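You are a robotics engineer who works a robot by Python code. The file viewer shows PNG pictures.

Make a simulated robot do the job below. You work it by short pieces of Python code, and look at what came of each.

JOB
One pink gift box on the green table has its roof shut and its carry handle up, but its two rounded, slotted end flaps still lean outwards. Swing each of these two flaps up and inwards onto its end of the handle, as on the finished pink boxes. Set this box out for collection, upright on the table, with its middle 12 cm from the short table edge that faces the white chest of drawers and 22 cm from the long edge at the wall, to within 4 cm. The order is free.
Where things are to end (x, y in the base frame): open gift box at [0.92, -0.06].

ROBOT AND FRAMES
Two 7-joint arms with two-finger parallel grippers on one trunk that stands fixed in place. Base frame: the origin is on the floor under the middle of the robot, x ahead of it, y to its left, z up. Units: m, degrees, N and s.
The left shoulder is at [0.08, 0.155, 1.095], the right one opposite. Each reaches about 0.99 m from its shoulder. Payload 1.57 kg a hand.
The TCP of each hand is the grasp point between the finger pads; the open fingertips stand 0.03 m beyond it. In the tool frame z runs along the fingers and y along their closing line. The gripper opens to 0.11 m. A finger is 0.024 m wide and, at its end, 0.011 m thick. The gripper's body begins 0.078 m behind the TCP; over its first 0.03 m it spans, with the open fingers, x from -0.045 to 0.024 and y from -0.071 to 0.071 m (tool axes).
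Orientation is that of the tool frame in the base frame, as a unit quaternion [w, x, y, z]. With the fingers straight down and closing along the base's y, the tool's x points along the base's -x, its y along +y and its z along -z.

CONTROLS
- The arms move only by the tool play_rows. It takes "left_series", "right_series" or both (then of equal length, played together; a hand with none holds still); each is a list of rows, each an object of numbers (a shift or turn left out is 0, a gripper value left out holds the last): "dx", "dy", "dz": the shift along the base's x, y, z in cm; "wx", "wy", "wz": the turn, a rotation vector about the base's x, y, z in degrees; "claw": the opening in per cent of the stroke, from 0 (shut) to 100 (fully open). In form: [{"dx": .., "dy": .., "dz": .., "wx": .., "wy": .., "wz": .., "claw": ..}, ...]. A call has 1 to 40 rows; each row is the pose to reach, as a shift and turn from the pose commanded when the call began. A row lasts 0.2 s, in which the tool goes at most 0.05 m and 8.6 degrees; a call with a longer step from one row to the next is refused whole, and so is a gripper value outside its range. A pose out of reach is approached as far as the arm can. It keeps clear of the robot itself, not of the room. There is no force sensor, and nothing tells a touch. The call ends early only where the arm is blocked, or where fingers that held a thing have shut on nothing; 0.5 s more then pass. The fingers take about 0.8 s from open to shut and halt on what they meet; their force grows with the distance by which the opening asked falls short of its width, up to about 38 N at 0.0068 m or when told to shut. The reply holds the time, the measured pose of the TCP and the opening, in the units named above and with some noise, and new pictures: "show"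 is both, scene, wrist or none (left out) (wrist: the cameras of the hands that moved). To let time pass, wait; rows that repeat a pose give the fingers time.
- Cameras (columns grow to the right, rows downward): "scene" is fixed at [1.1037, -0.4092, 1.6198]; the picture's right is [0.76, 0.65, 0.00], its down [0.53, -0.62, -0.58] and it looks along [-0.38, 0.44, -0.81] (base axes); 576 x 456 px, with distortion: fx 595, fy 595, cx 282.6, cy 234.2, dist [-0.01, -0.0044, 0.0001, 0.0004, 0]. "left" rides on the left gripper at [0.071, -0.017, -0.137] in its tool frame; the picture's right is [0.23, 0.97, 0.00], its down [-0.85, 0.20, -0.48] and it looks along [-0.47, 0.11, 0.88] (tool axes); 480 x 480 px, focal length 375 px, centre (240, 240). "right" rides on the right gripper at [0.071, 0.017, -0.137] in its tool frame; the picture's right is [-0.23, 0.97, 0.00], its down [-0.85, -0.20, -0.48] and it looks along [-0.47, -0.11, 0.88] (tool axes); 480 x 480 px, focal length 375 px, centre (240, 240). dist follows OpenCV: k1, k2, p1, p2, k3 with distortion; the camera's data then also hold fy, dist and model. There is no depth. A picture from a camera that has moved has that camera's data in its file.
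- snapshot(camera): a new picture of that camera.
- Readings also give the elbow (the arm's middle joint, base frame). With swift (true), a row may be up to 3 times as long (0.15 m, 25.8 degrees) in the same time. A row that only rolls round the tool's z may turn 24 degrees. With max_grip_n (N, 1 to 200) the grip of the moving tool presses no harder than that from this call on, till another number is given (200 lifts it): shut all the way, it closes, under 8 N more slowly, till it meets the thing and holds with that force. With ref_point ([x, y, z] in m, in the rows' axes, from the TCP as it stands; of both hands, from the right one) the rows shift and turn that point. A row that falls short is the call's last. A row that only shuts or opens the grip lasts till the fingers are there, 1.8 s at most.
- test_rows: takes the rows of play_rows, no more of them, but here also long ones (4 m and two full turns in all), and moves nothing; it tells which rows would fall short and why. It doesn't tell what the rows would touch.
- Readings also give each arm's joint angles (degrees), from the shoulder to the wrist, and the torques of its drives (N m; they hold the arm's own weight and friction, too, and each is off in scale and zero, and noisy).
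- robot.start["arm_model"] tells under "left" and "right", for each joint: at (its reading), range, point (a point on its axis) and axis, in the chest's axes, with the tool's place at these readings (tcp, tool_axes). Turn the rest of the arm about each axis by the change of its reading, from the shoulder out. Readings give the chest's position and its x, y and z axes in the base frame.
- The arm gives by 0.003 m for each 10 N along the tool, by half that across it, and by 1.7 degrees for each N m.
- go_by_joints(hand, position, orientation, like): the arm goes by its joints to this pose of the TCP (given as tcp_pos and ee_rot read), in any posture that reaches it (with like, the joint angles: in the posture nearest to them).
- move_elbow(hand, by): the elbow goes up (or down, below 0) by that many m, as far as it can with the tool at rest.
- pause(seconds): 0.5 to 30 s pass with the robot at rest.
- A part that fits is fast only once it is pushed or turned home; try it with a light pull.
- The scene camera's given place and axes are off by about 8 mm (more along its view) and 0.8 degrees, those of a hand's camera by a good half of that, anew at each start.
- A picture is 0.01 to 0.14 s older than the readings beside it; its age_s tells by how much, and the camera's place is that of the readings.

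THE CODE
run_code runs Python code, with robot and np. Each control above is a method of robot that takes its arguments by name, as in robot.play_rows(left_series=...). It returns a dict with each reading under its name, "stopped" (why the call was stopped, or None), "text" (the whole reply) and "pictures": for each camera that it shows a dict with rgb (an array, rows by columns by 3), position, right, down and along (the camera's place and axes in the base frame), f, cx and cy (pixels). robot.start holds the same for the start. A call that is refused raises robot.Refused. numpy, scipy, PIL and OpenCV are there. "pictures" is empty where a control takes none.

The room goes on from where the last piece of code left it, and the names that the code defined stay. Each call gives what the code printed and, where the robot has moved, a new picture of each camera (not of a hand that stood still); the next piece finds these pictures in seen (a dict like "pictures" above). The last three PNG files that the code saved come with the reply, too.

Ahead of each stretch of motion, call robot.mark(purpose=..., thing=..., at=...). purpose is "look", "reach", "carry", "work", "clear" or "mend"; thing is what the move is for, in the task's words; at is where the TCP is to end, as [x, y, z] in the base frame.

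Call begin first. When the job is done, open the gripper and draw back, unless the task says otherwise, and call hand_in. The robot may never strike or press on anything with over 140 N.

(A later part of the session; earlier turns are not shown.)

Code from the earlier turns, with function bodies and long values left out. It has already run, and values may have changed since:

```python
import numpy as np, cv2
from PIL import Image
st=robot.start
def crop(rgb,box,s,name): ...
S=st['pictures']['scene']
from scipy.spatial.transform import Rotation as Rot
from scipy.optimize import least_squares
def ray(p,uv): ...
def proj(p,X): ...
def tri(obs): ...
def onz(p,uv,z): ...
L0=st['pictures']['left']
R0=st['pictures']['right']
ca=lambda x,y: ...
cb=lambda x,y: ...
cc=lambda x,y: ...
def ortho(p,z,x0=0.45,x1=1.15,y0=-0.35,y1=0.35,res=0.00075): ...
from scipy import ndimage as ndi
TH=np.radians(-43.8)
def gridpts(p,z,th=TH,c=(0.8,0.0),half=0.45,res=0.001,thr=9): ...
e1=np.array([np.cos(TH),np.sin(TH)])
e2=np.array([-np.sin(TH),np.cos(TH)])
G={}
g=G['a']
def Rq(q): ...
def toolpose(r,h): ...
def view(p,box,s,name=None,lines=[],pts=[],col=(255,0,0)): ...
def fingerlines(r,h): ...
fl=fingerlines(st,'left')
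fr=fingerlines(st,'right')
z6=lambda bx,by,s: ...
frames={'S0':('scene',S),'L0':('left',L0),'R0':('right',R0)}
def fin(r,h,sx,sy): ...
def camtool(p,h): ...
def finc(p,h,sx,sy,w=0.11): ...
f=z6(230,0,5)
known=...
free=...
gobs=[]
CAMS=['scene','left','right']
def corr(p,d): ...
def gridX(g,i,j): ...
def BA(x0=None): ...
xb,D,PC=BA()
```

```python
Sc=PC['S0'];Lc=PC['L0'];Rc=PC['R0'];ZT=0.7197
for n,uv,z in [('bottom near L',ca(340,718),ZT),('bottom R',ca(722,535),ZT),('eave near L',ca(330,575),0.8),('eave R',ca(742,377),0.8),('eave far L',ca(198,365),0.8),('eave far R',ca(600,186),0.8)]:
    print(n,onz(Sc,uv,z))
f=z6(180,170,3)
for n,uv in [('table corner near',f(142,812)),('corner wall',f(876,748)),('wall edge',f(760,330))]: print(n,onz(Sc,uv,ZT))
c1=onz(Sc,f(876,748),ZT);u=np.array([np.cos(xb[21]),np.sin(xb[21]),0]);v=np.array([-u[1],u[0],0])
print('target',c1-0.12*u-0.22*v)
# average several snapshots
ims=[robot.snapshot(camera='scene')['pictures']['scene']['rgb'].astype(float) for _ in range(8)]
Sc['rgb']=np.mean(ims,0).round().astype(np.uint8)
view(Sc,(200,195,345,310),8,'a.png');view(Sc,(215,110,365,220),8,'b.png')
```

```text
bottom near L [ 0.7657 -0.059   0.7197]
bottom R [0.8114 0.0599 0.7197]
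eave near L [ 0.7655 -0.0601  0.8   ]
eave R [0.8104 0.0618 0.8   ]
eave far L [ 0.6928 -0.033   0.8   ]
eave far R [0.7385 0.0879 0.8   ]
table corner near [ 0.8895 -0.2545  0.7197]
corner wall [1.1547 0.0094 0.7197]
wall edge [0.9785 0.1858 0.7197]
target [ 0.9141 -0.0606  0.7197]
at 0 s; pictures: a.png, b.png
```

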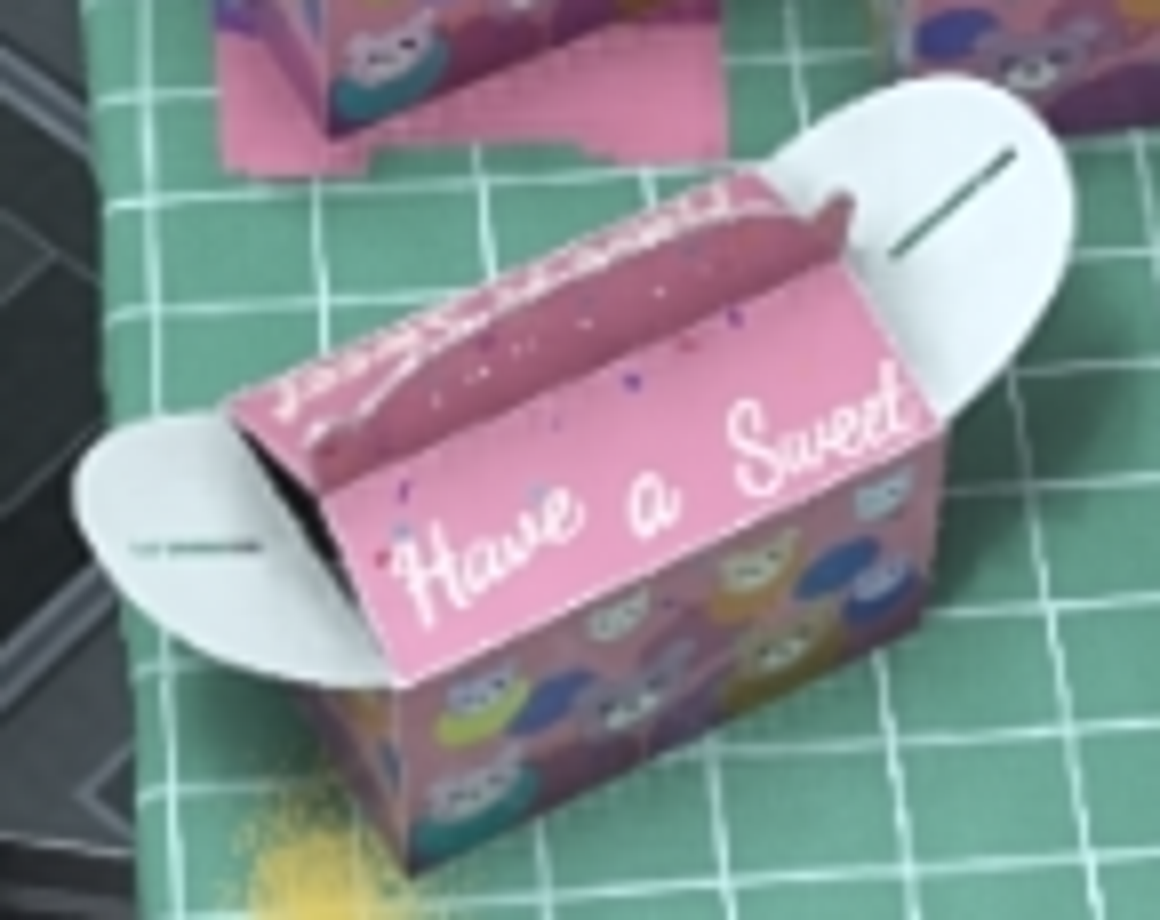

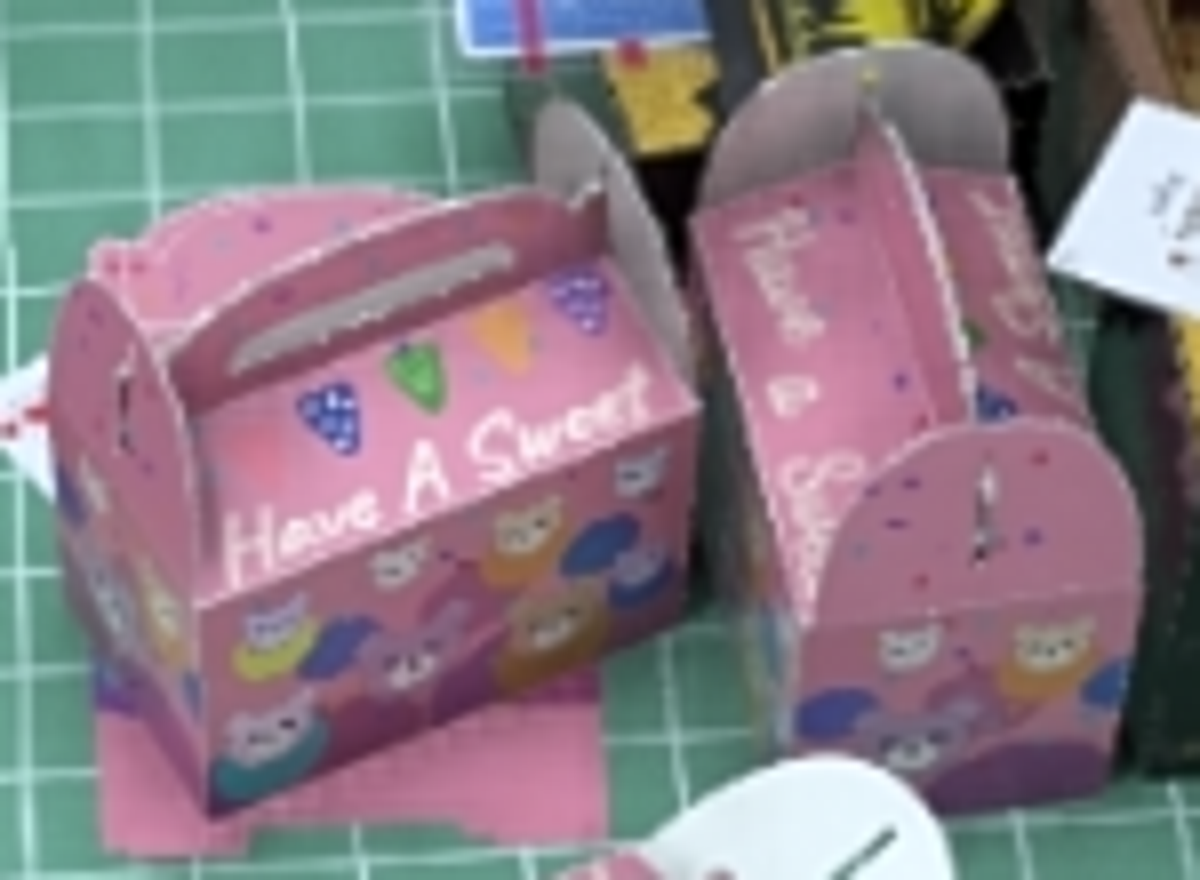

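```python
def boxframe(c,yaw):
    a=np.radians(yaw);return np.array([c[0],c[1],ZT]),np.array([[np.cos(a),-np.sin(a),0],[np.sin(a),np.cos(a),0],[0,0,1]])
B0=boxframe((0.7518,0.0142),69.55)
def onmid(p,uv,B,off=0):
    o,d=ray(p,uv);o=B[1].T@(o-B[0]);d=B[1].T@d;return o+d*(off-o[1])/d[1]
f=z6(200,195,8)
for n,uv in [('ridge L',(322,495)),('ridge R',(838,260)),('ear L',(312,432)),('ear R',(845,193)),('notch R',(812,220)),('notch L',(352,415)),('top',(570,252)),('slotL in',(262,546)),('slotL out',(130,548)),('slotR in',(890,257)),('slotR out',(1015,152)),('tipL',(80,549)),('tipR',(1050,122))]:
    print(n,onmid(Sc,f(*uv),B0))
def boxlines(B,aN,aP,Lf=0.063):
    l,w,h=0.065,0.0385,0.0803;out=[]
    for z in (0,h): out.append([[-l,-w,z],[l,-w,z],[l,w,z],[-l,w,z],[-l,-w,z]])
    for sx in(-1,1):
        out.append([[sx*l,-w,0],[sx*l,-w,h],[sx*l,0,0.102],[sx*l,w,h],[sx*l,w,0]])
        a=np.radians(aN if sx<0 else aP)
        t=np.linspace(0,np.pi,25)
        out.append([[sx*(l+Lf*np.sin(k)*np.sin(a)),w*np.cos(k),h+Lf*np.sin(k)*np.cos(a)] for k in t])
        out.append([[sx*(l+k*np.sin(a)),0,h+k*np.cos(a)] for k in (0.02,0.052)])
    out.append([[-l,0,.102],[l,0,.102]])
    return [np.array(o)@B[1].T+B[0] for o in out]
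e=np.array([0.6687-0.6218,0.1966-0.0759]);e/=np.linalg.norm(e)
B1=boxframe(np.array([0.64525,0.13625])+0.0385*np.array([-e[1],e[0]]),np.degrees(np.arctan2(e[1],e[0])))
e=np.array([0.7266-0.6279,0.1617-0.2452]);e/=np.linalg.norm(e)
B2=boxframe(np.array([0.67725,0.20345])+0.0385*np.array([-e[1],e[0]]),np.degrees(np.arctan2(e[1],e[0])))
print(B1,B2)
view(Sc,(200,195,345,310),8,'a.png',lines=boxlines(B0,45,45));view(Sc,(215,110,365,220),8,'b.png',lines=boxlines(B1,0,0)+boxlines(B2,0,0))
view(Lc,(20,0,340,320),4,'c.png',lines=boxlines(B1,0,0)+boxlines(B2,0,0))
```

```text
ridge L [-0.0614  0.      0.0959]
ridge R [0.0602 0.     0.0952]
ear L [-0.0626  0.      0.1195]
ear R [0.0605 0.     0.1183]
notch R [0.0528 0.     0.1141]
notch L [-0.0537  0.      0.1191]
top [-0.0044  0.      0.141 ]
slotL in [-0.0755  0.      0.0876]
slotL out [-0.1035  0.      0.1082]
slotR in [0.0735 0.     0.0873]
slotR out [0.1032 0.     0.1051]
tipL [-0.1137  0.      0.1156]
tipR [0.1114 0.     0.1102]
(array([0.6094, 0.1502, 0.7197]), array([[ 0.3622, -0.9321,  0.    ],
       [ 0.9321,  0.3622,  0.    ],
       [ 0.    ,  0.    ,  1.    ]])) (array([0.7021, 0.2328, 0.7197]), array([[ 0.7634,  0.6459,  0.    ],
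       [-0.6459,  0.7634,  0.    ],
       [ 0.    ,  0.    ,  1.    ]]))
at 0 s; pictures: a.png, b.png, c.png
```

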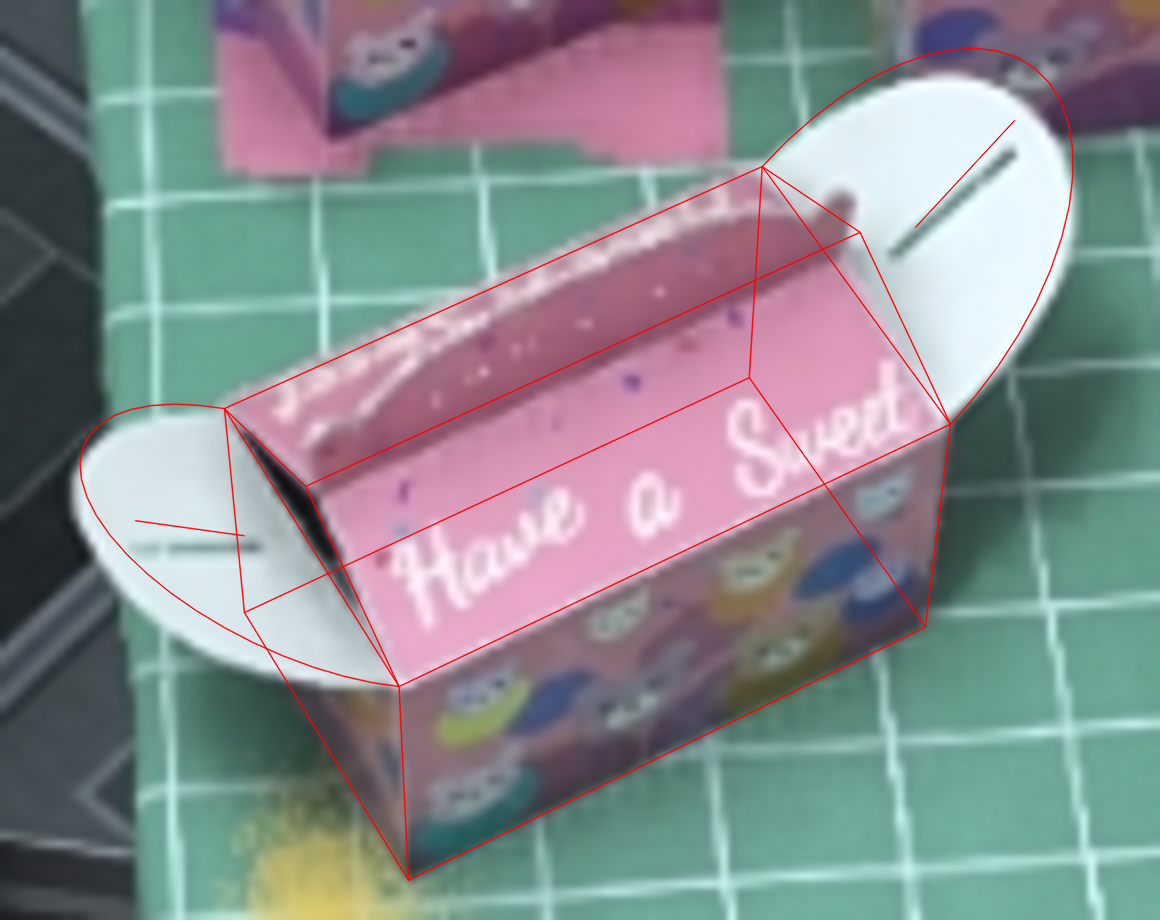

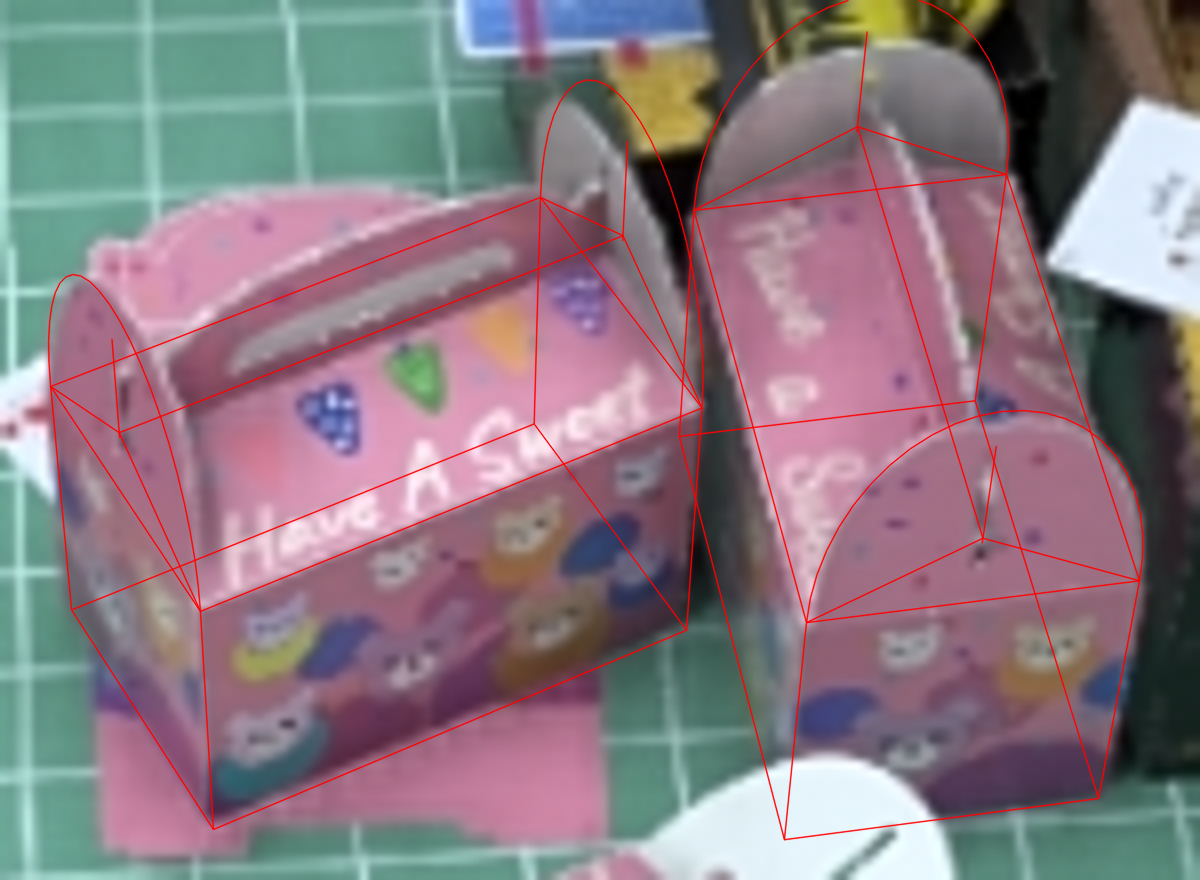

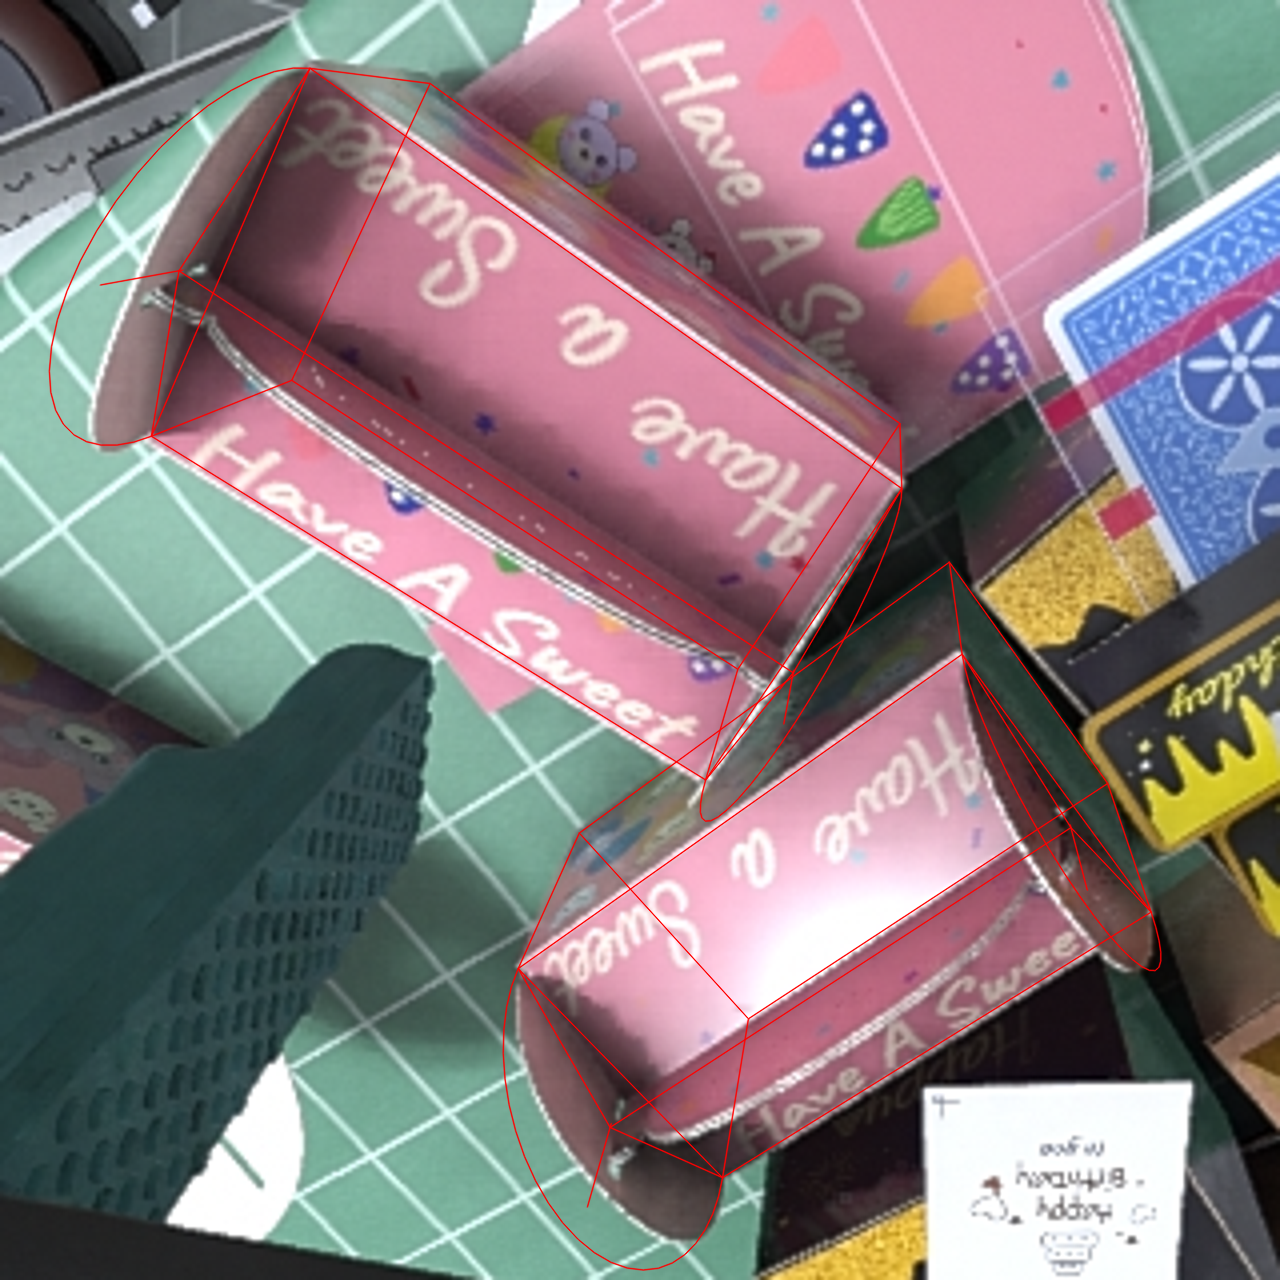

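```python
def onplane(p,uv,P0,n):
    o,d=ray(p,uv);return o+d*((P0-o)@n)/(d@n)
tob=lambda X,B=None:((np.array(X)-(B or B0)[0])@(B or B0)[1])
hb=onplane(Sc,(472,91),c1-0.005*v,v);ht=onplane(Sc,(413,88),hb,u)
print('hook',hb,ht,tob(hb),tob(ht))
print('scissors',onplane(Sc,(428,146),c1-0.02*v,v),onplane(Sc,(440,80),c1-0.02*v,v),onplane(Sc,(428,146),hb,u))
print('card',tri([(Sc,(391.5,133)),(Lc,(314,331))]),tri([(Sc,(346,141.5)),(Lc,(250.5,270.5))]))
view(Sc,(340,0,520,210),5,'a.png')
def boxlines(B,aN,aP,Lf=0.059):
    l,w,h=0.0645,0.0385,0.0803;out=[]
    for z in (0,h): out.append([[-l,-w,z],[l,-w,z],[l,w,z],[-l,w,z],[-l,-w,z]])
    for sx in(-1,1):
        out.append([[sx*l,-w,0],[sx*l,-w,h],[sx*.0608,0,0.0955],[sx*l,w,h],[sx*l,w,0]])
        a=np.radians(aN if sx<0 else aP)
        t=np.linspace(0,np.pi,25)
        out.append([[sx*(l+Lf*np.sin(k)*np.sin(a)),w*np.cos(k),h+Lf*np.sin(k)*np.cos(a)] for k in t])
        out.append([[sx*(l+k*np.sin(a)),0,h+k*np.cos(a)] for k in (0.012,0.047)])
    out.append([[-.0608,0,.0955],[.0608,0,.0955],[.0615,0,.119],[.053,0,.116],[.04,0,.13],[.02,0,.139],[0,0,.141],[-.02,0,.139],[-.04,0,.13],[-.053,0,.116],[-.0615,0,.119],[-.0608,0,.0955]])
    return [np.array(o)@B[1].T+B[0] for o in out]
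view(Sc,(200,110,365,310),6,'b.png',lines=boxlines(B1,-8,-8)+boxlines(B2,-8,-8)+boxlines(B0,55,55))
view(Lc,(20,0,340,320),4,'c.png',lines=boxlines(B1,-8,-8)+boxlines(B2,-8,-8))
```

```text
hook [0.9114 0.247  1.0723] [0.8511 0.187  1.0824] [ 0.2739 -0.0682  0.3526] [ 0.1967 -0.0327  0.3627]
scissors [0.8664 0.271  0.9143] [0.8463 0.2912 1.0274] [0.8842 0.22   0.9668]
card (array([0.7695, 0.3355, 0.8327]), [array([ 0.4, -0.3]), array([-0.7, -0.7])]) (array([0.7174, 0.2599, 0.832 ]), [array([-0.8,  0.5]), array([1.2, 1.4])])
at 0 s; pictures: a.png, b.png, c.png
```

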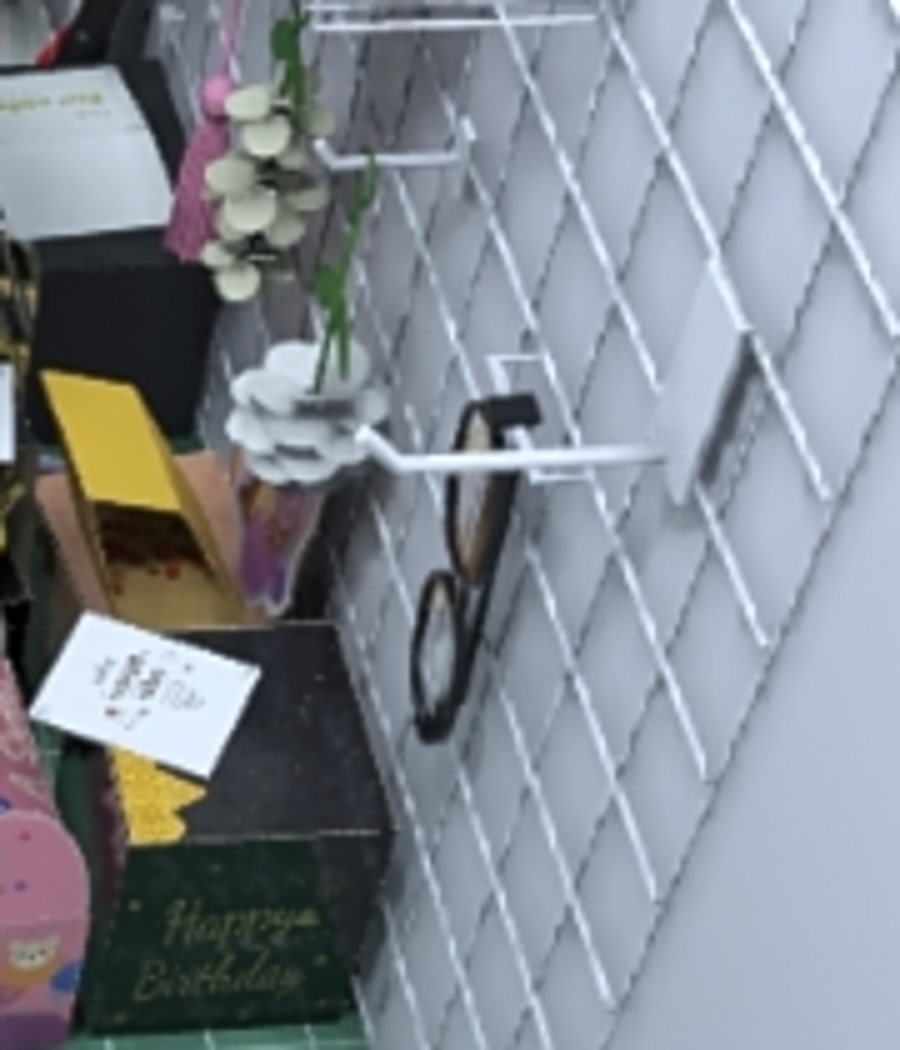

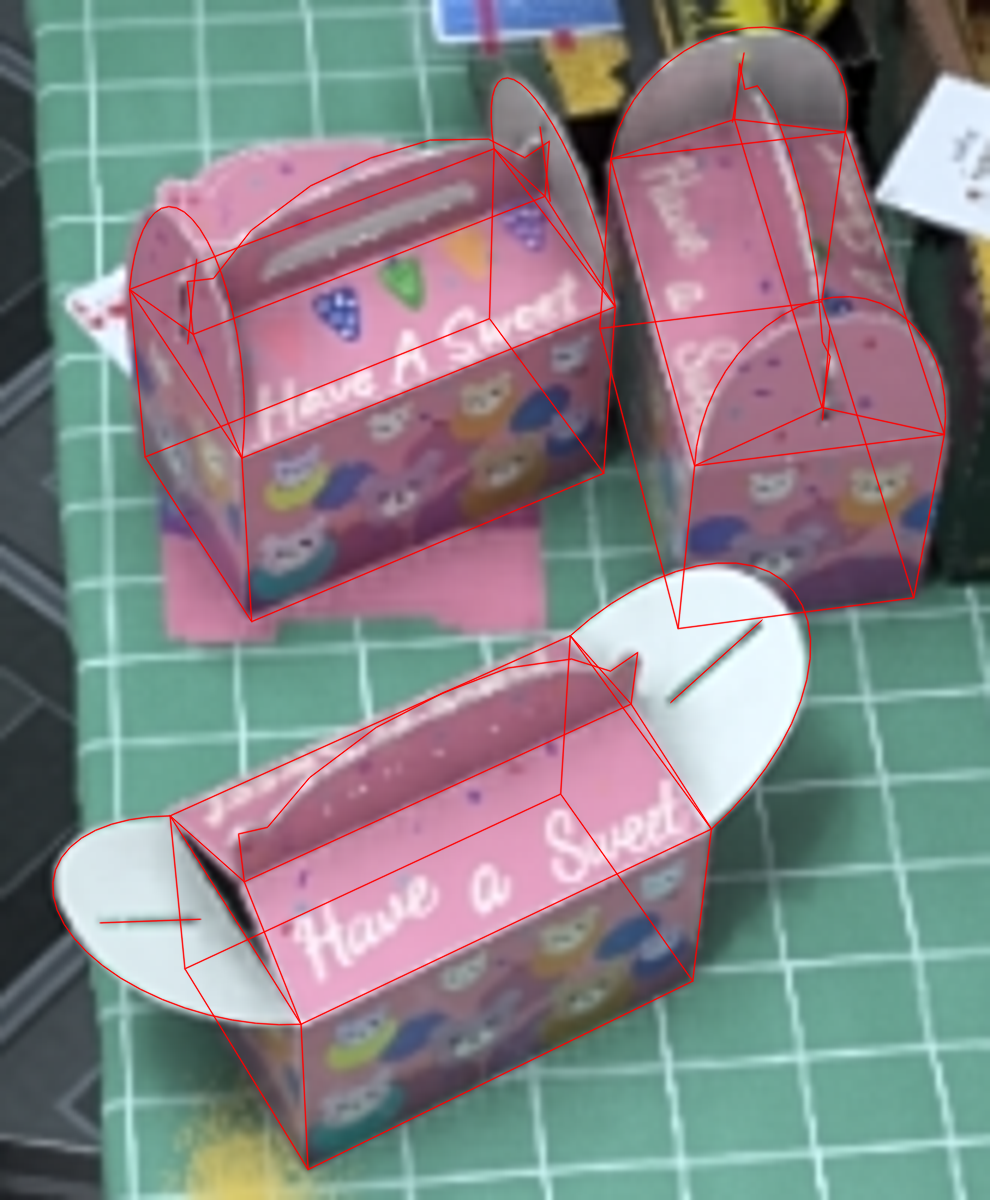

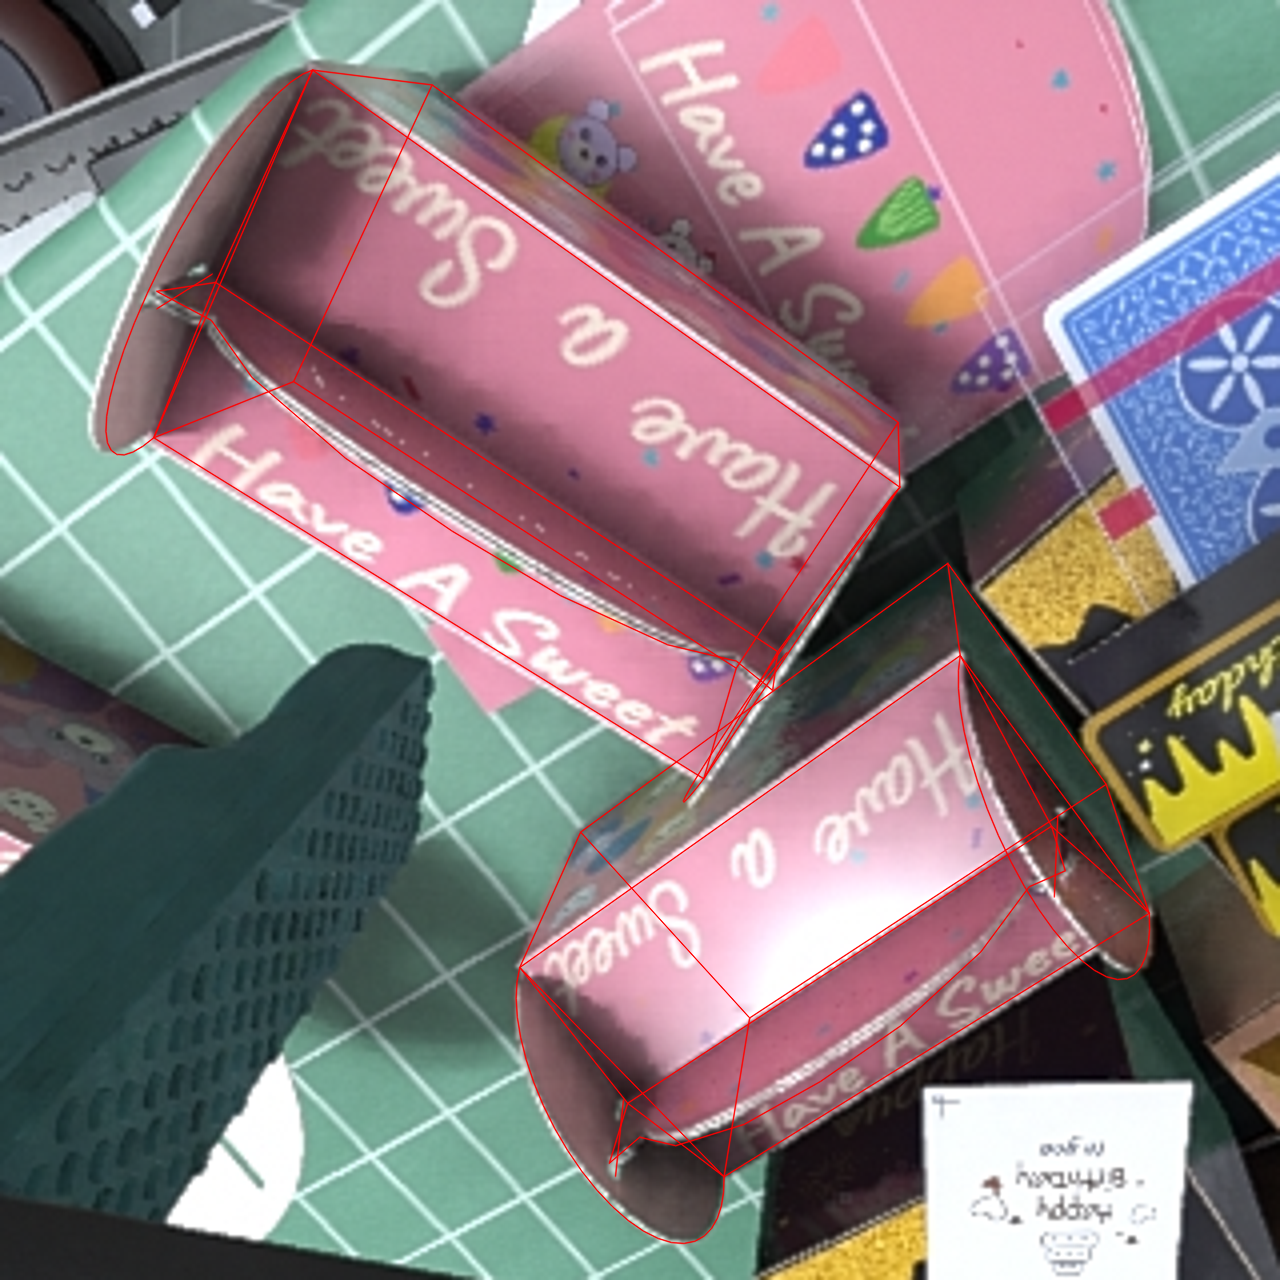

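```python
from scipy.interpolate import CubicSpline, PchipInterpolator
from scipy.spatial.transform import Slerp
r=robot.snapshot(camera='left');print(r['text'])
cmd={h:toolpose(st,h) for h in('left','right')}
def mkrows(h,poses,claw=None):
    p0,R0_=cmd[h];rows=[]
    for k,(p,R) in enumerate(poses):
        d=(p-p0)*100;w=np.degrees(Rot.from_matrix(R@R0_.T).as_rotvec())
        row=dict(dx=d[0],dy=d[1],dz=d[2],wx=w[0],wy=w[1],wz=w[2])
        if claw is not None: row['claw']=claw if np.isscalar(claw) else claw[k]
        rows.append({a:float(b) for a,b in row.items()})
    return rows
def ease(n):
    t=np.arange(1,n+1)/n;return 0.5-0.5*np.cos(np.pi*t)
def bez(P,t):
    P=[np.array(p,float) for p in P]
    while len(P)>1:P=[a*(1-t)+b*t for a,b in zip(P[:-1],P[1:])]
    return P[0]
def path(start,ctrl,R1,n,rfin=1.0,rst=0.0):
    sl=Slerp([0,1],Rot.from_matrix([start[1],R1]))
    return [(bez([start[0]]+list(ctrl),t),sl(np.clip((t-rst)/(rfin-rst),0,1)).as_matrix()) for t in ease(n)]
def play(L=None,R=None,cl=None,cr=None,test=False,**kw):
    a={}
    if L is not None:a['left_series']=mkrows('left',L,cl)
    if R is not None:a['right_series']=mkrows('right',R,cr)
    if test:
        r=robot.test_rows(**a);print(r['text']);return r
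    r=robot.play_rows(**a,**kw)
    if L is not None:cmd['left']=L[-1]
    if R is not None:cmd['right']=R[-1]
    print('stopped',r['stopped']);print(r['text'])
    for h in cmd:
        t,Rm=toolpose(r,h);print(h,'err mm',(t-cmd[h][0])*1000,'deg',np.degrees(Rot.from_matrix(Rm@cmd[h][1].T).as_rotvec()))
    return r
rot=lambda ax,a:Rot.from_euler(ax,a,degrees=True).as_matrix()
# tool orientations in the box frame
RLb=rot('x',-20)@rot('y',18)@np.array([[0,1,0],[1,0,0],[0,0,-1.]])
RRb=rot('y',-25)@np.diag([-1,1,-1.])
print(RLb,RRb)
eL=np.array([0,-0.011,0.029]);eR=np.array([-0.012,0,0.030])  # pushing edges, tool frame
def poseL(x,z,B=None,y=0):
    B=B or B0;return B[0]+B[1]@(np.array([x,y,z])-RLb@eL),B[1]@RLb
def poseR(x,z,B=None,y=0):
    B=B or B0;return B[0]+B[1]@(np.array([-x,y,z])-RRb@eR),B[1]@RRb
pl=poseL(0.124,0.150,y=0.0);pr=poseR(0.124,0.150)
print(pl[0],pr[0])
PL=path(cmd['left'],[np.r_[pl[0][:2]+[-0.03,0],0.98],pl[0]],pl[1],15)
PR=path(cmd['right'],[np.r_[pr[0][:2]+[-0.01,-0.015],0.98],pr[0]],pr[1],15)
play(PL,PR,0,0,test=True)
play(PL+[poseL(.118,.098),poseL(.09,.118),poseL(.056,.128)],PR+[poseR(.118,.098),poseR(.09,.118),poseR(.056,.128)],0,0,test=True)
def grasp(B,s,x=0.0,z=0.112):
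    Rb=rot('y',-s)@np.diag([-1,1,-1.]);return B[0]+B[1]@(np.array([x,0,z])-Rb@[0,0,0.03]),B[1]@Rb
for s,yaw in((30,10),(35,15),(40,25),(40,45)):
    print(s,yaw);play(None,[grasp(B0,s),grasp(boxframe((0.917,-0.06),yaw),s)],test=True)
```

```text
taken
[[ 0.      0.9511 -0.309 ]
 [ 0.9397 -0.1057 -0.3253]
 [-0.342  -0.2904 -0.8937]] [[-0.9063  0.      0.4226]
 [ 0.      1.      0.    ]
 [-0.4226  0.     -0.9063]]
[0.7942 0.1515 0.8924] [ 0.7002 -0.1241  0.8918]
every row is in reach
every row is in reach
30 10
every row is in reach
35 15
every row is in reach
40 25
every row is in reach
40 45
every row is in reach
at 0 s; pictures: scene
```

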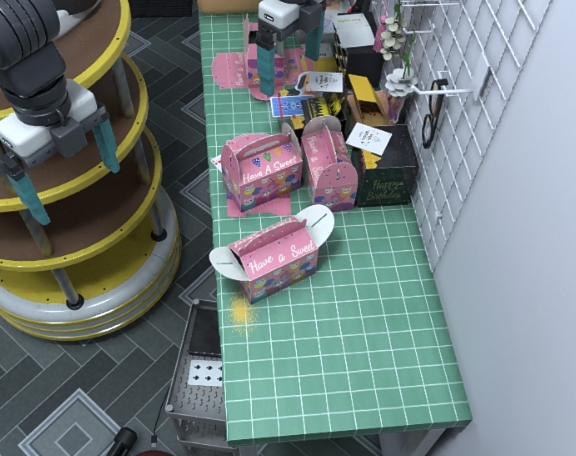

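```python
PL=path(cmd['left'],[np.r_[pl[0][:2]+[-0.04,0.005],0.965],pl[0]],pl[1],15)
robot.mark(purpose='reach',thing='the two end flaps of the open gift box',at=[float(a) for a in pl[0]])
cl=[max(0,100-14*(k+1)) for k in range(15)]
r1=play(PL,PR,cl,cl,show='both')
def cams(r): return {k:corr(p,D[k]) for k,p in r['pictures'].items()}
C=cams(r1)
bl=boxlines(B0,55,55,0.058)
view(C['left'],(0,0,480,400),2,'a.png',lines=bl+fingerlines(r1,'left'));view(C['right'],(0,0,480,400),2,'b.png',lines=bl+fingerlines(r1,'right'));view(C['scene'],(100,40,480,340),3,'c.png',lines=fingerlines(r1,'left')+fingerlines(r1,'right'));
```

```text
stopped None
time: 3.9
left_tcp_pos: [0.7937, 0.15, 0.8911]
left_ee_rot: [0.142, 0.2, 0.952, -0.182]
left_grip_width: 0.0002
left_joint angles: [15.9, 58.4, 16.5, 63.9, 3.2, 49.2, -34.8]
left_joint torques: [-1.17, -27.52, 1.48, -9.29, 0.72, -0.02, 0.18]
left_elbow: [0.4234, 0.2683, 1.2534]
right_tcp_pos: [0.6993, -0.1237, 0.8949]
right_ee_rot: [0.176, -0.555, 0.803, 0.122]
right_grip_width: 0.0
right_joint angles: [21.4, 48.0, 23.9, 88.7, -4.2, 38.5, -72.9]
right_joint torques: [-2.12, -25.19, 5.9, -6.38, 0.36, -0.09, 0.15]
right_elbow: [0.3794, -0.2912, 1.3111]
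left joints allow a turn about the tool's z of: [160.0, -230.0]
right joints allow a turn about the tool's z of: [290.0, -140.0]
chest position: [0.0839, -0.0004, 1.0947]
chest axes: [[1.0, -0.0001, -0.0038], [0.0001, 1.0, 0.0005], [0.0038, -0.0005, 1.0]]
left err mm [-0.4613 -1.4739 -1.3231] deg [-0.0055 -0.0818 -0.0625]
right err mm [-0.946   0.355   3.0822] deg [-0.2247  0.1194 -0.2415]
at 4 s; pictures: scene, right, left, a.png, b.png, c.png
```

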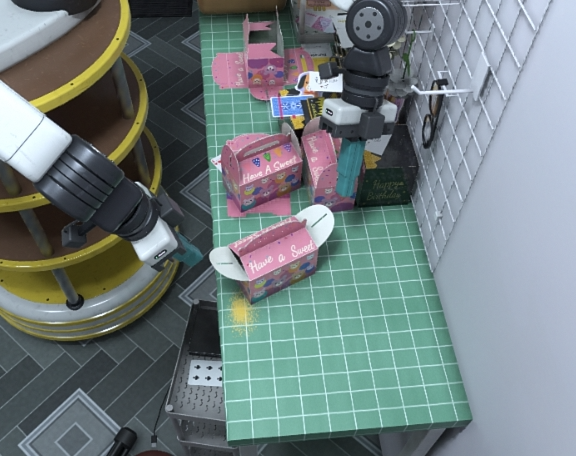

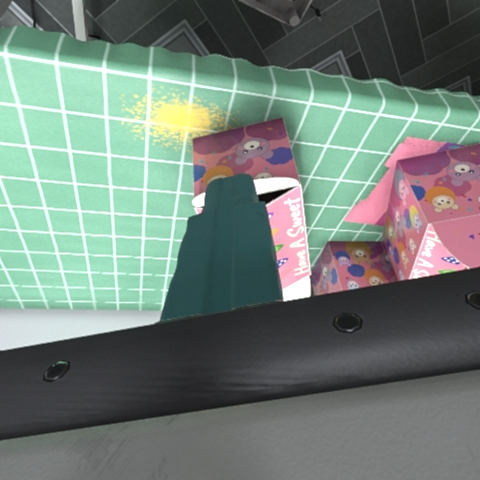

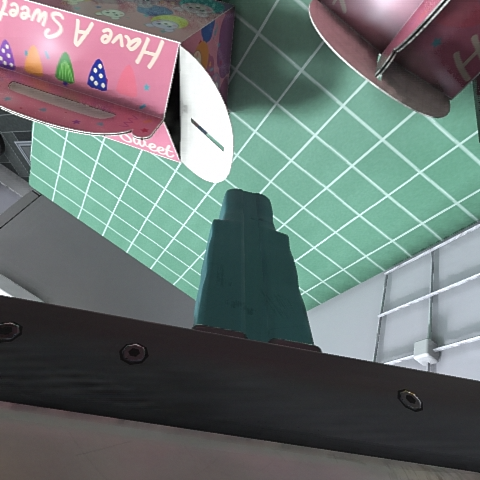

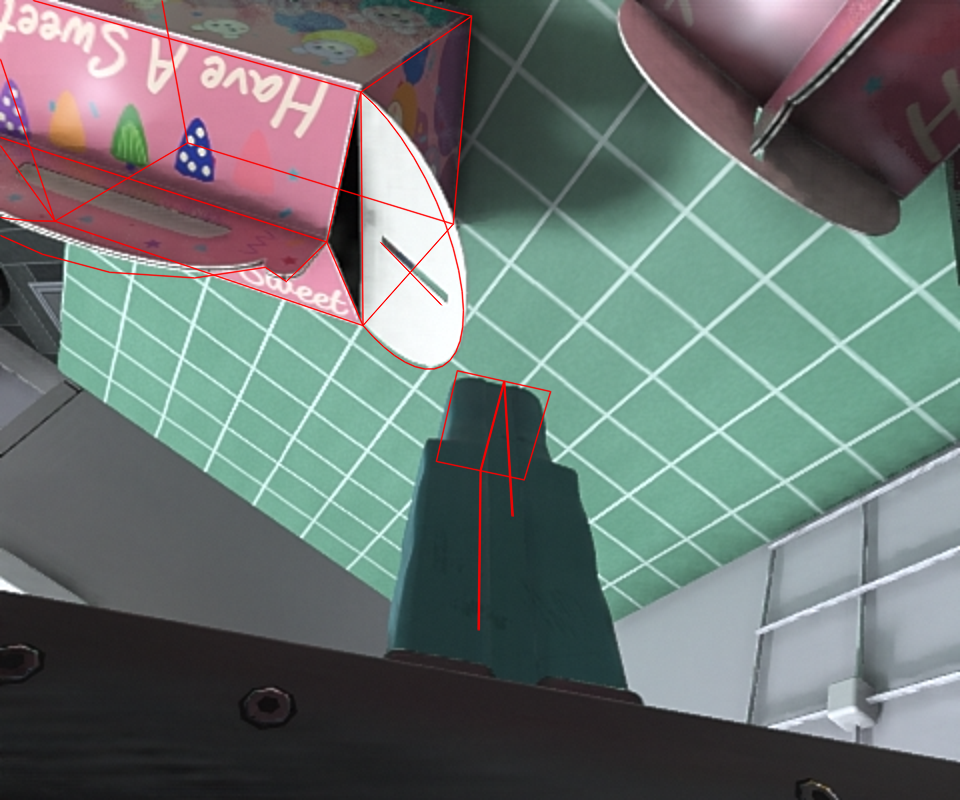

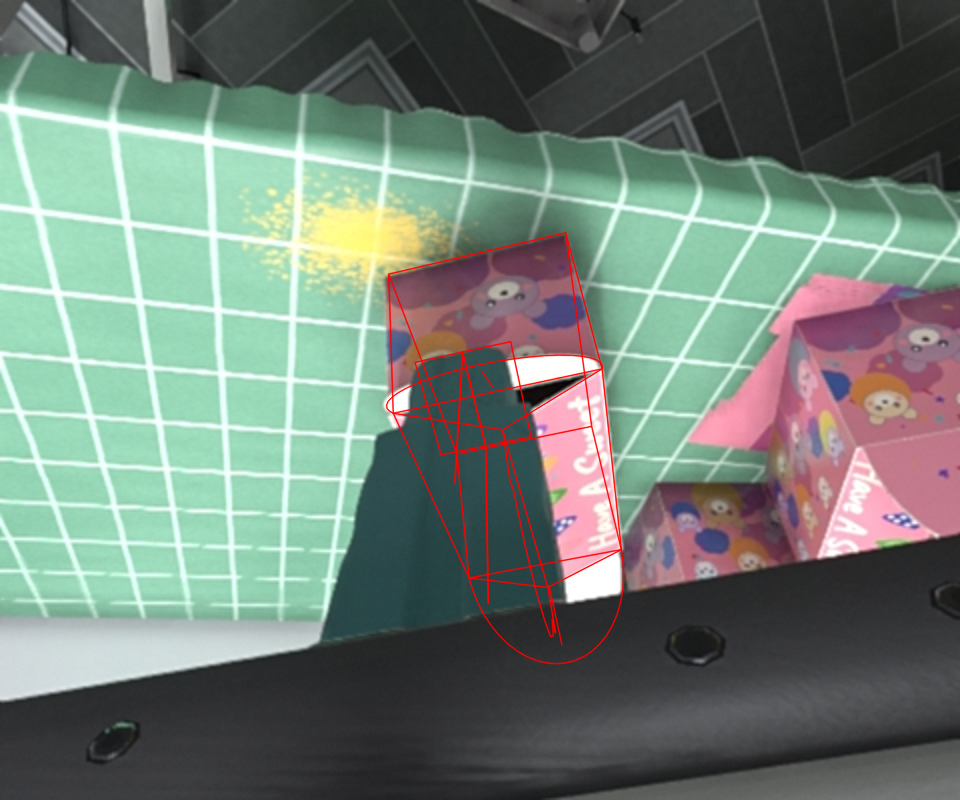

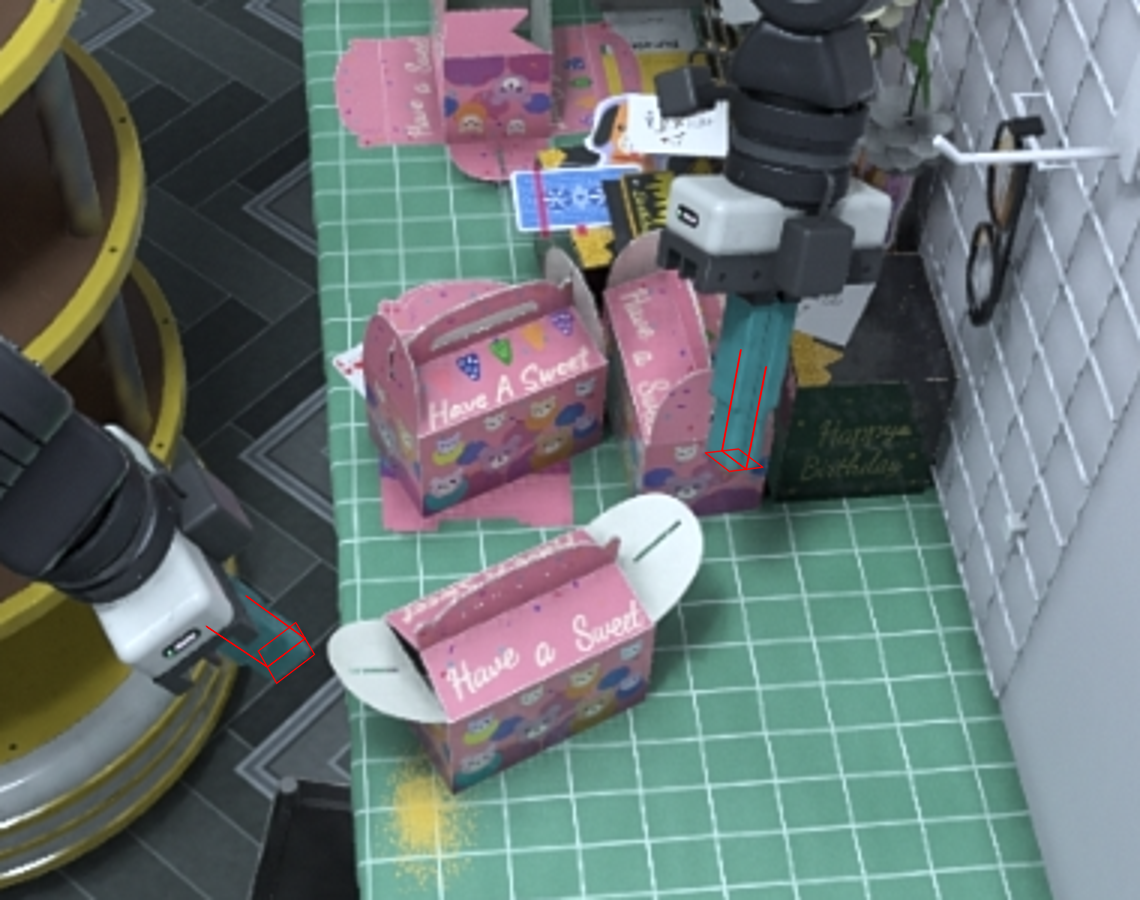

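```python
def avgpose(h,n=10):
    ts=[];ims=[]
    for _ in range(n):
        p=robot.snapshot(camera=h)['pictures'][h];ts.append(camtool(p,h)[0]);ims.append(p['rgb'].astype(float))
    return np.mean(ts,0),np.std(ts,0)
for h in('left','right'):
    m,s=avgpose(h);print(h,(m-cmd[h][0])*1000,s*1000,(camtool(r1['pictures'][h],h)[0]-cmd[h][0])*1000)
view(C['left'],(90,30,250,200),7,'a.png');view(C['left'],(300,0,470,130),7,'b.png')
f=z6(90,30,7)
```

```text
left [-1.4835 -2.0709  0.1126] [0. 0. 0.] [-1.4835 -2.0709  0.1126]
right [0.3386 0.0137 2.0526] [0. 0. 0.] [0.3386 0.0137 2.0526]
at 4 s; pictures: a.png, b.png
```

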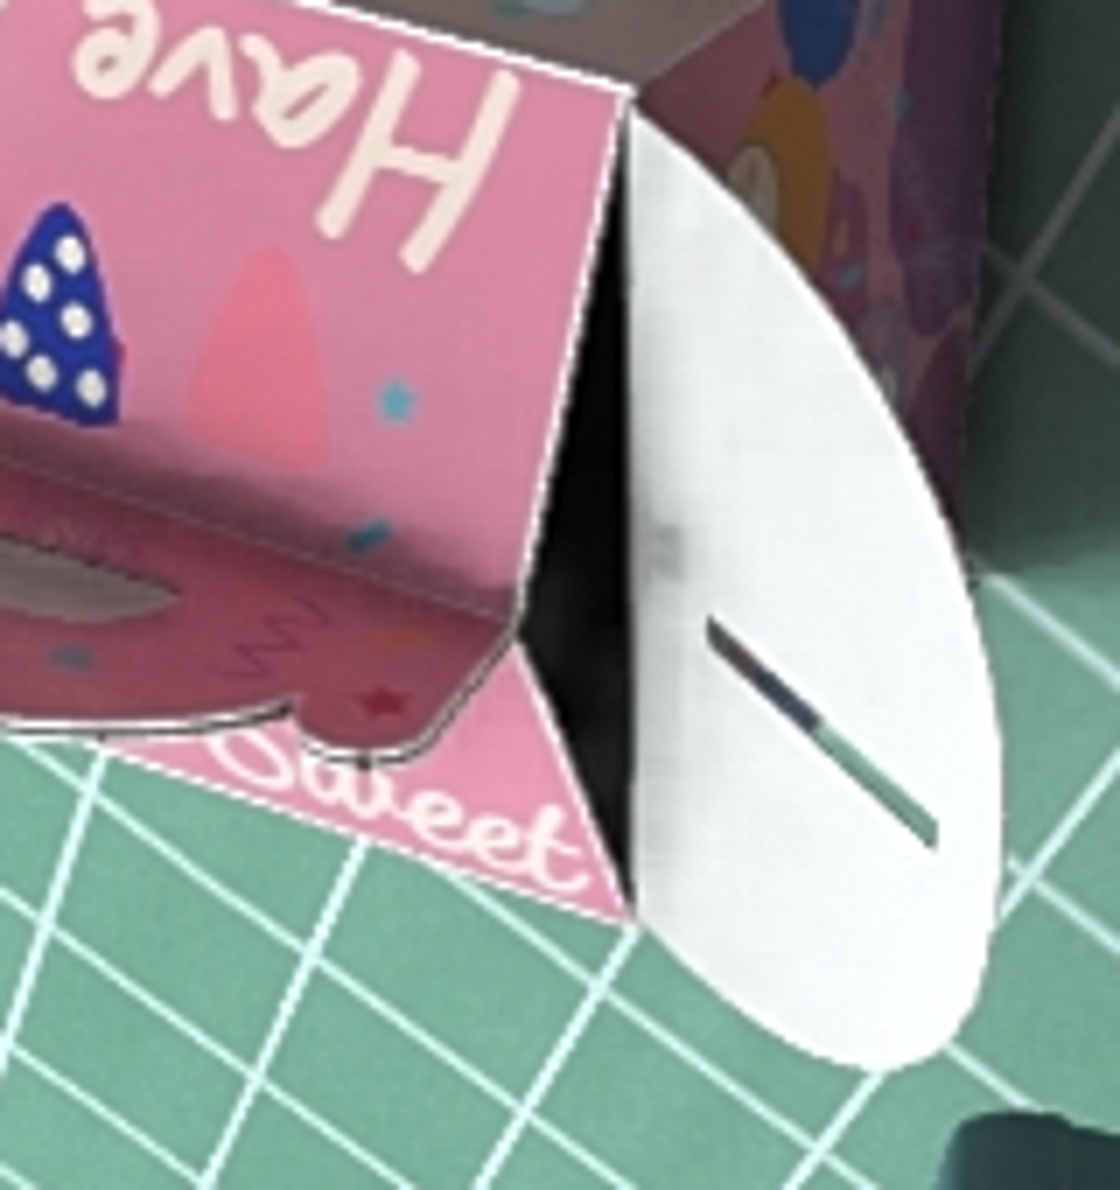

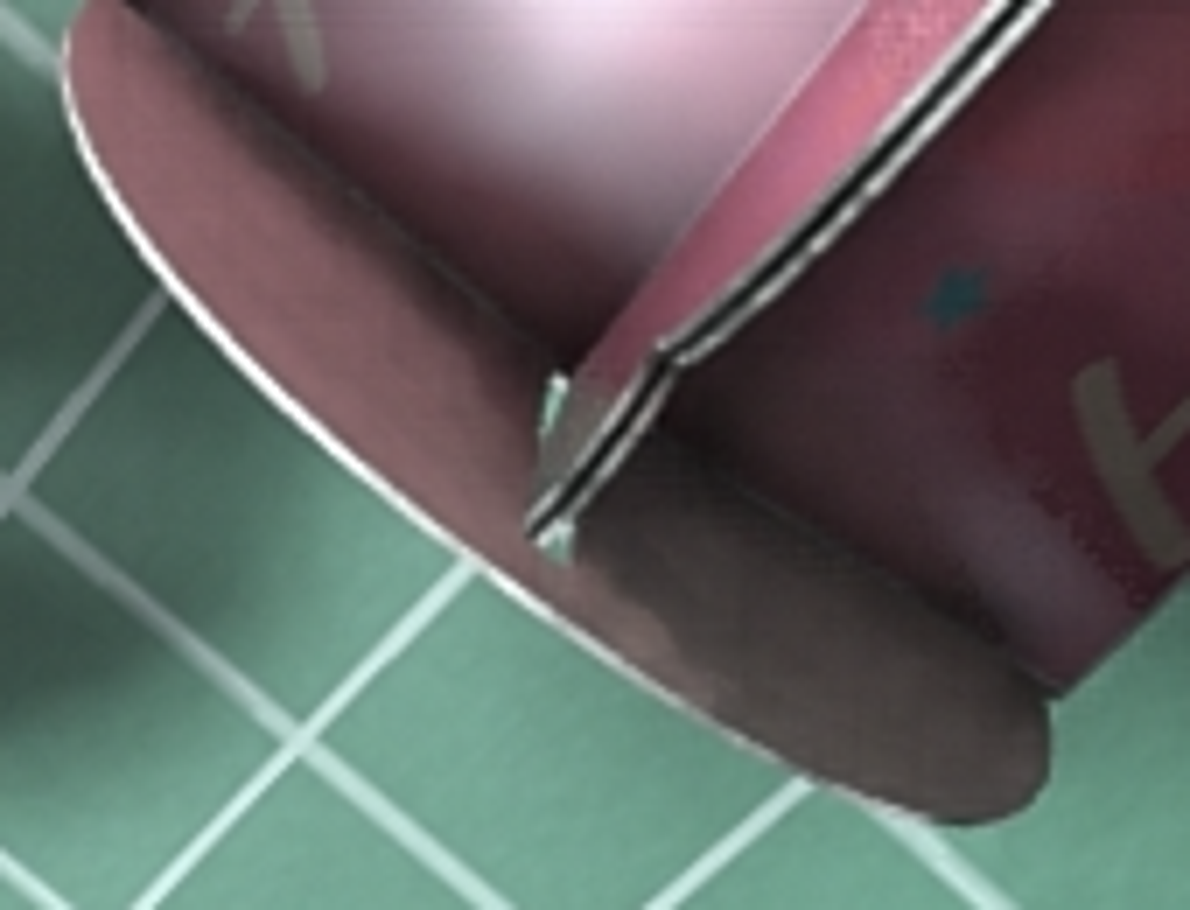

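```python
cmd['left']=(cmd['left'][0]+np.array([-0.8,-1.3,-0.6])/1000,cmd['left'][1]);cmd['right']=(cmd['right'][0]+np.array([-0.5,0.1,2.0])/1000,cmd['right'][1])
eL=np.array([0,-0.010,0.028])
def edge(a,s,m=0.010,Lf=0.058):
    a=np.radians(a);s=min(np.radians(s),a)
    return 0.065+Lf*np.sin(a)-m*np.sin(s),0.0803+Lf*np.cos(a)-m*np.cos(s)
def desc(h,pose,s):
    x,z=edge(55,s)
    return path(cmd[h],[pose(0.124,0.115)[0],pose(x+0.011,z-0.002)[0],pose(x+0.003,z-0.002)[0]],cmd[h][1],6)
DL=desc('left',poseL,17);DR=desc('right',poseR,25)
ang=[55-50*t for t in ease(12)]
AL=[poseL(*edge(a,17)) for a in ang];AR=[poseR(*edge(a,25)) for a in ang]
robot.mark(purpose='work',thing='the two end flaps of the open gift box',at=[float(a) for a in AL[-1][0]])
r2=play(DL+AL,DR+AR,show='both')
C=cams(r2)
bl=boxlines(B0,5,5,0.058)
view(C['left'],(0,0,400,340),3,'a.png',lines=bl);view(C['right'],(80,0,480,340),3,'b.png',lines=bl);view(C['scene'],(190,170,360,320),7,'c.png',lines=bl);
```

```text
stopped None
time: 8.6
left_tcp_pos: [0.7742, 0.0994, 0.8696]
left_ee_rot: [0.142, 0.199, 0.953, -0.182]
left_grip_width: 0.0002
left_joint angles: [12.7, 57.0, 16.1, 72.4, 3.4, 41.1, -31.9]
left_joint torques: [-4.1, -26.76, 3.48, -7.19, 0.57, -0.12, 0.08]
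left_elbow: [0.4232, 0.2488, 1.265]
right_tcp_pos: [0.7172, -0.0725, 0.8692]
right_ee_rot: [0.176, -0.555, 0.803, 0.122]
right_grip_width: 0.0
right_joint angles: [15.1, 52.5, 22.2, 85.1, -5.0, 36.3, -68.7]
right_joint torques: [-2.31, -26.23, 6.32, -6.46, 0.38, -0.13, 0.11]
right_elbow: [0.4034, -0.2604, 1.2889]
left joints allow a turn about the tool's z of: [170.0, -230.0]
right joints allow a turn about the tool's z of: [280.0, -140.0]
chest position: [0.0853, -0.0001, 1.0949]
chest axes: [[1.0, 0.0, -0.0043], [0.0, 1.0, 0.0], [0.0043, 0.0, 1.0]]
left err mm [-0.5744  0.5454 -0.3372] deg [-0.0008 -0.0447  0.0695]
right err mm [-2.1984  0.1931 -0.7352] deg [-0.2247  0.1194 -0.2415]
at 9 s; pictures: scene, right, left, a.png, b.png, c.png
```

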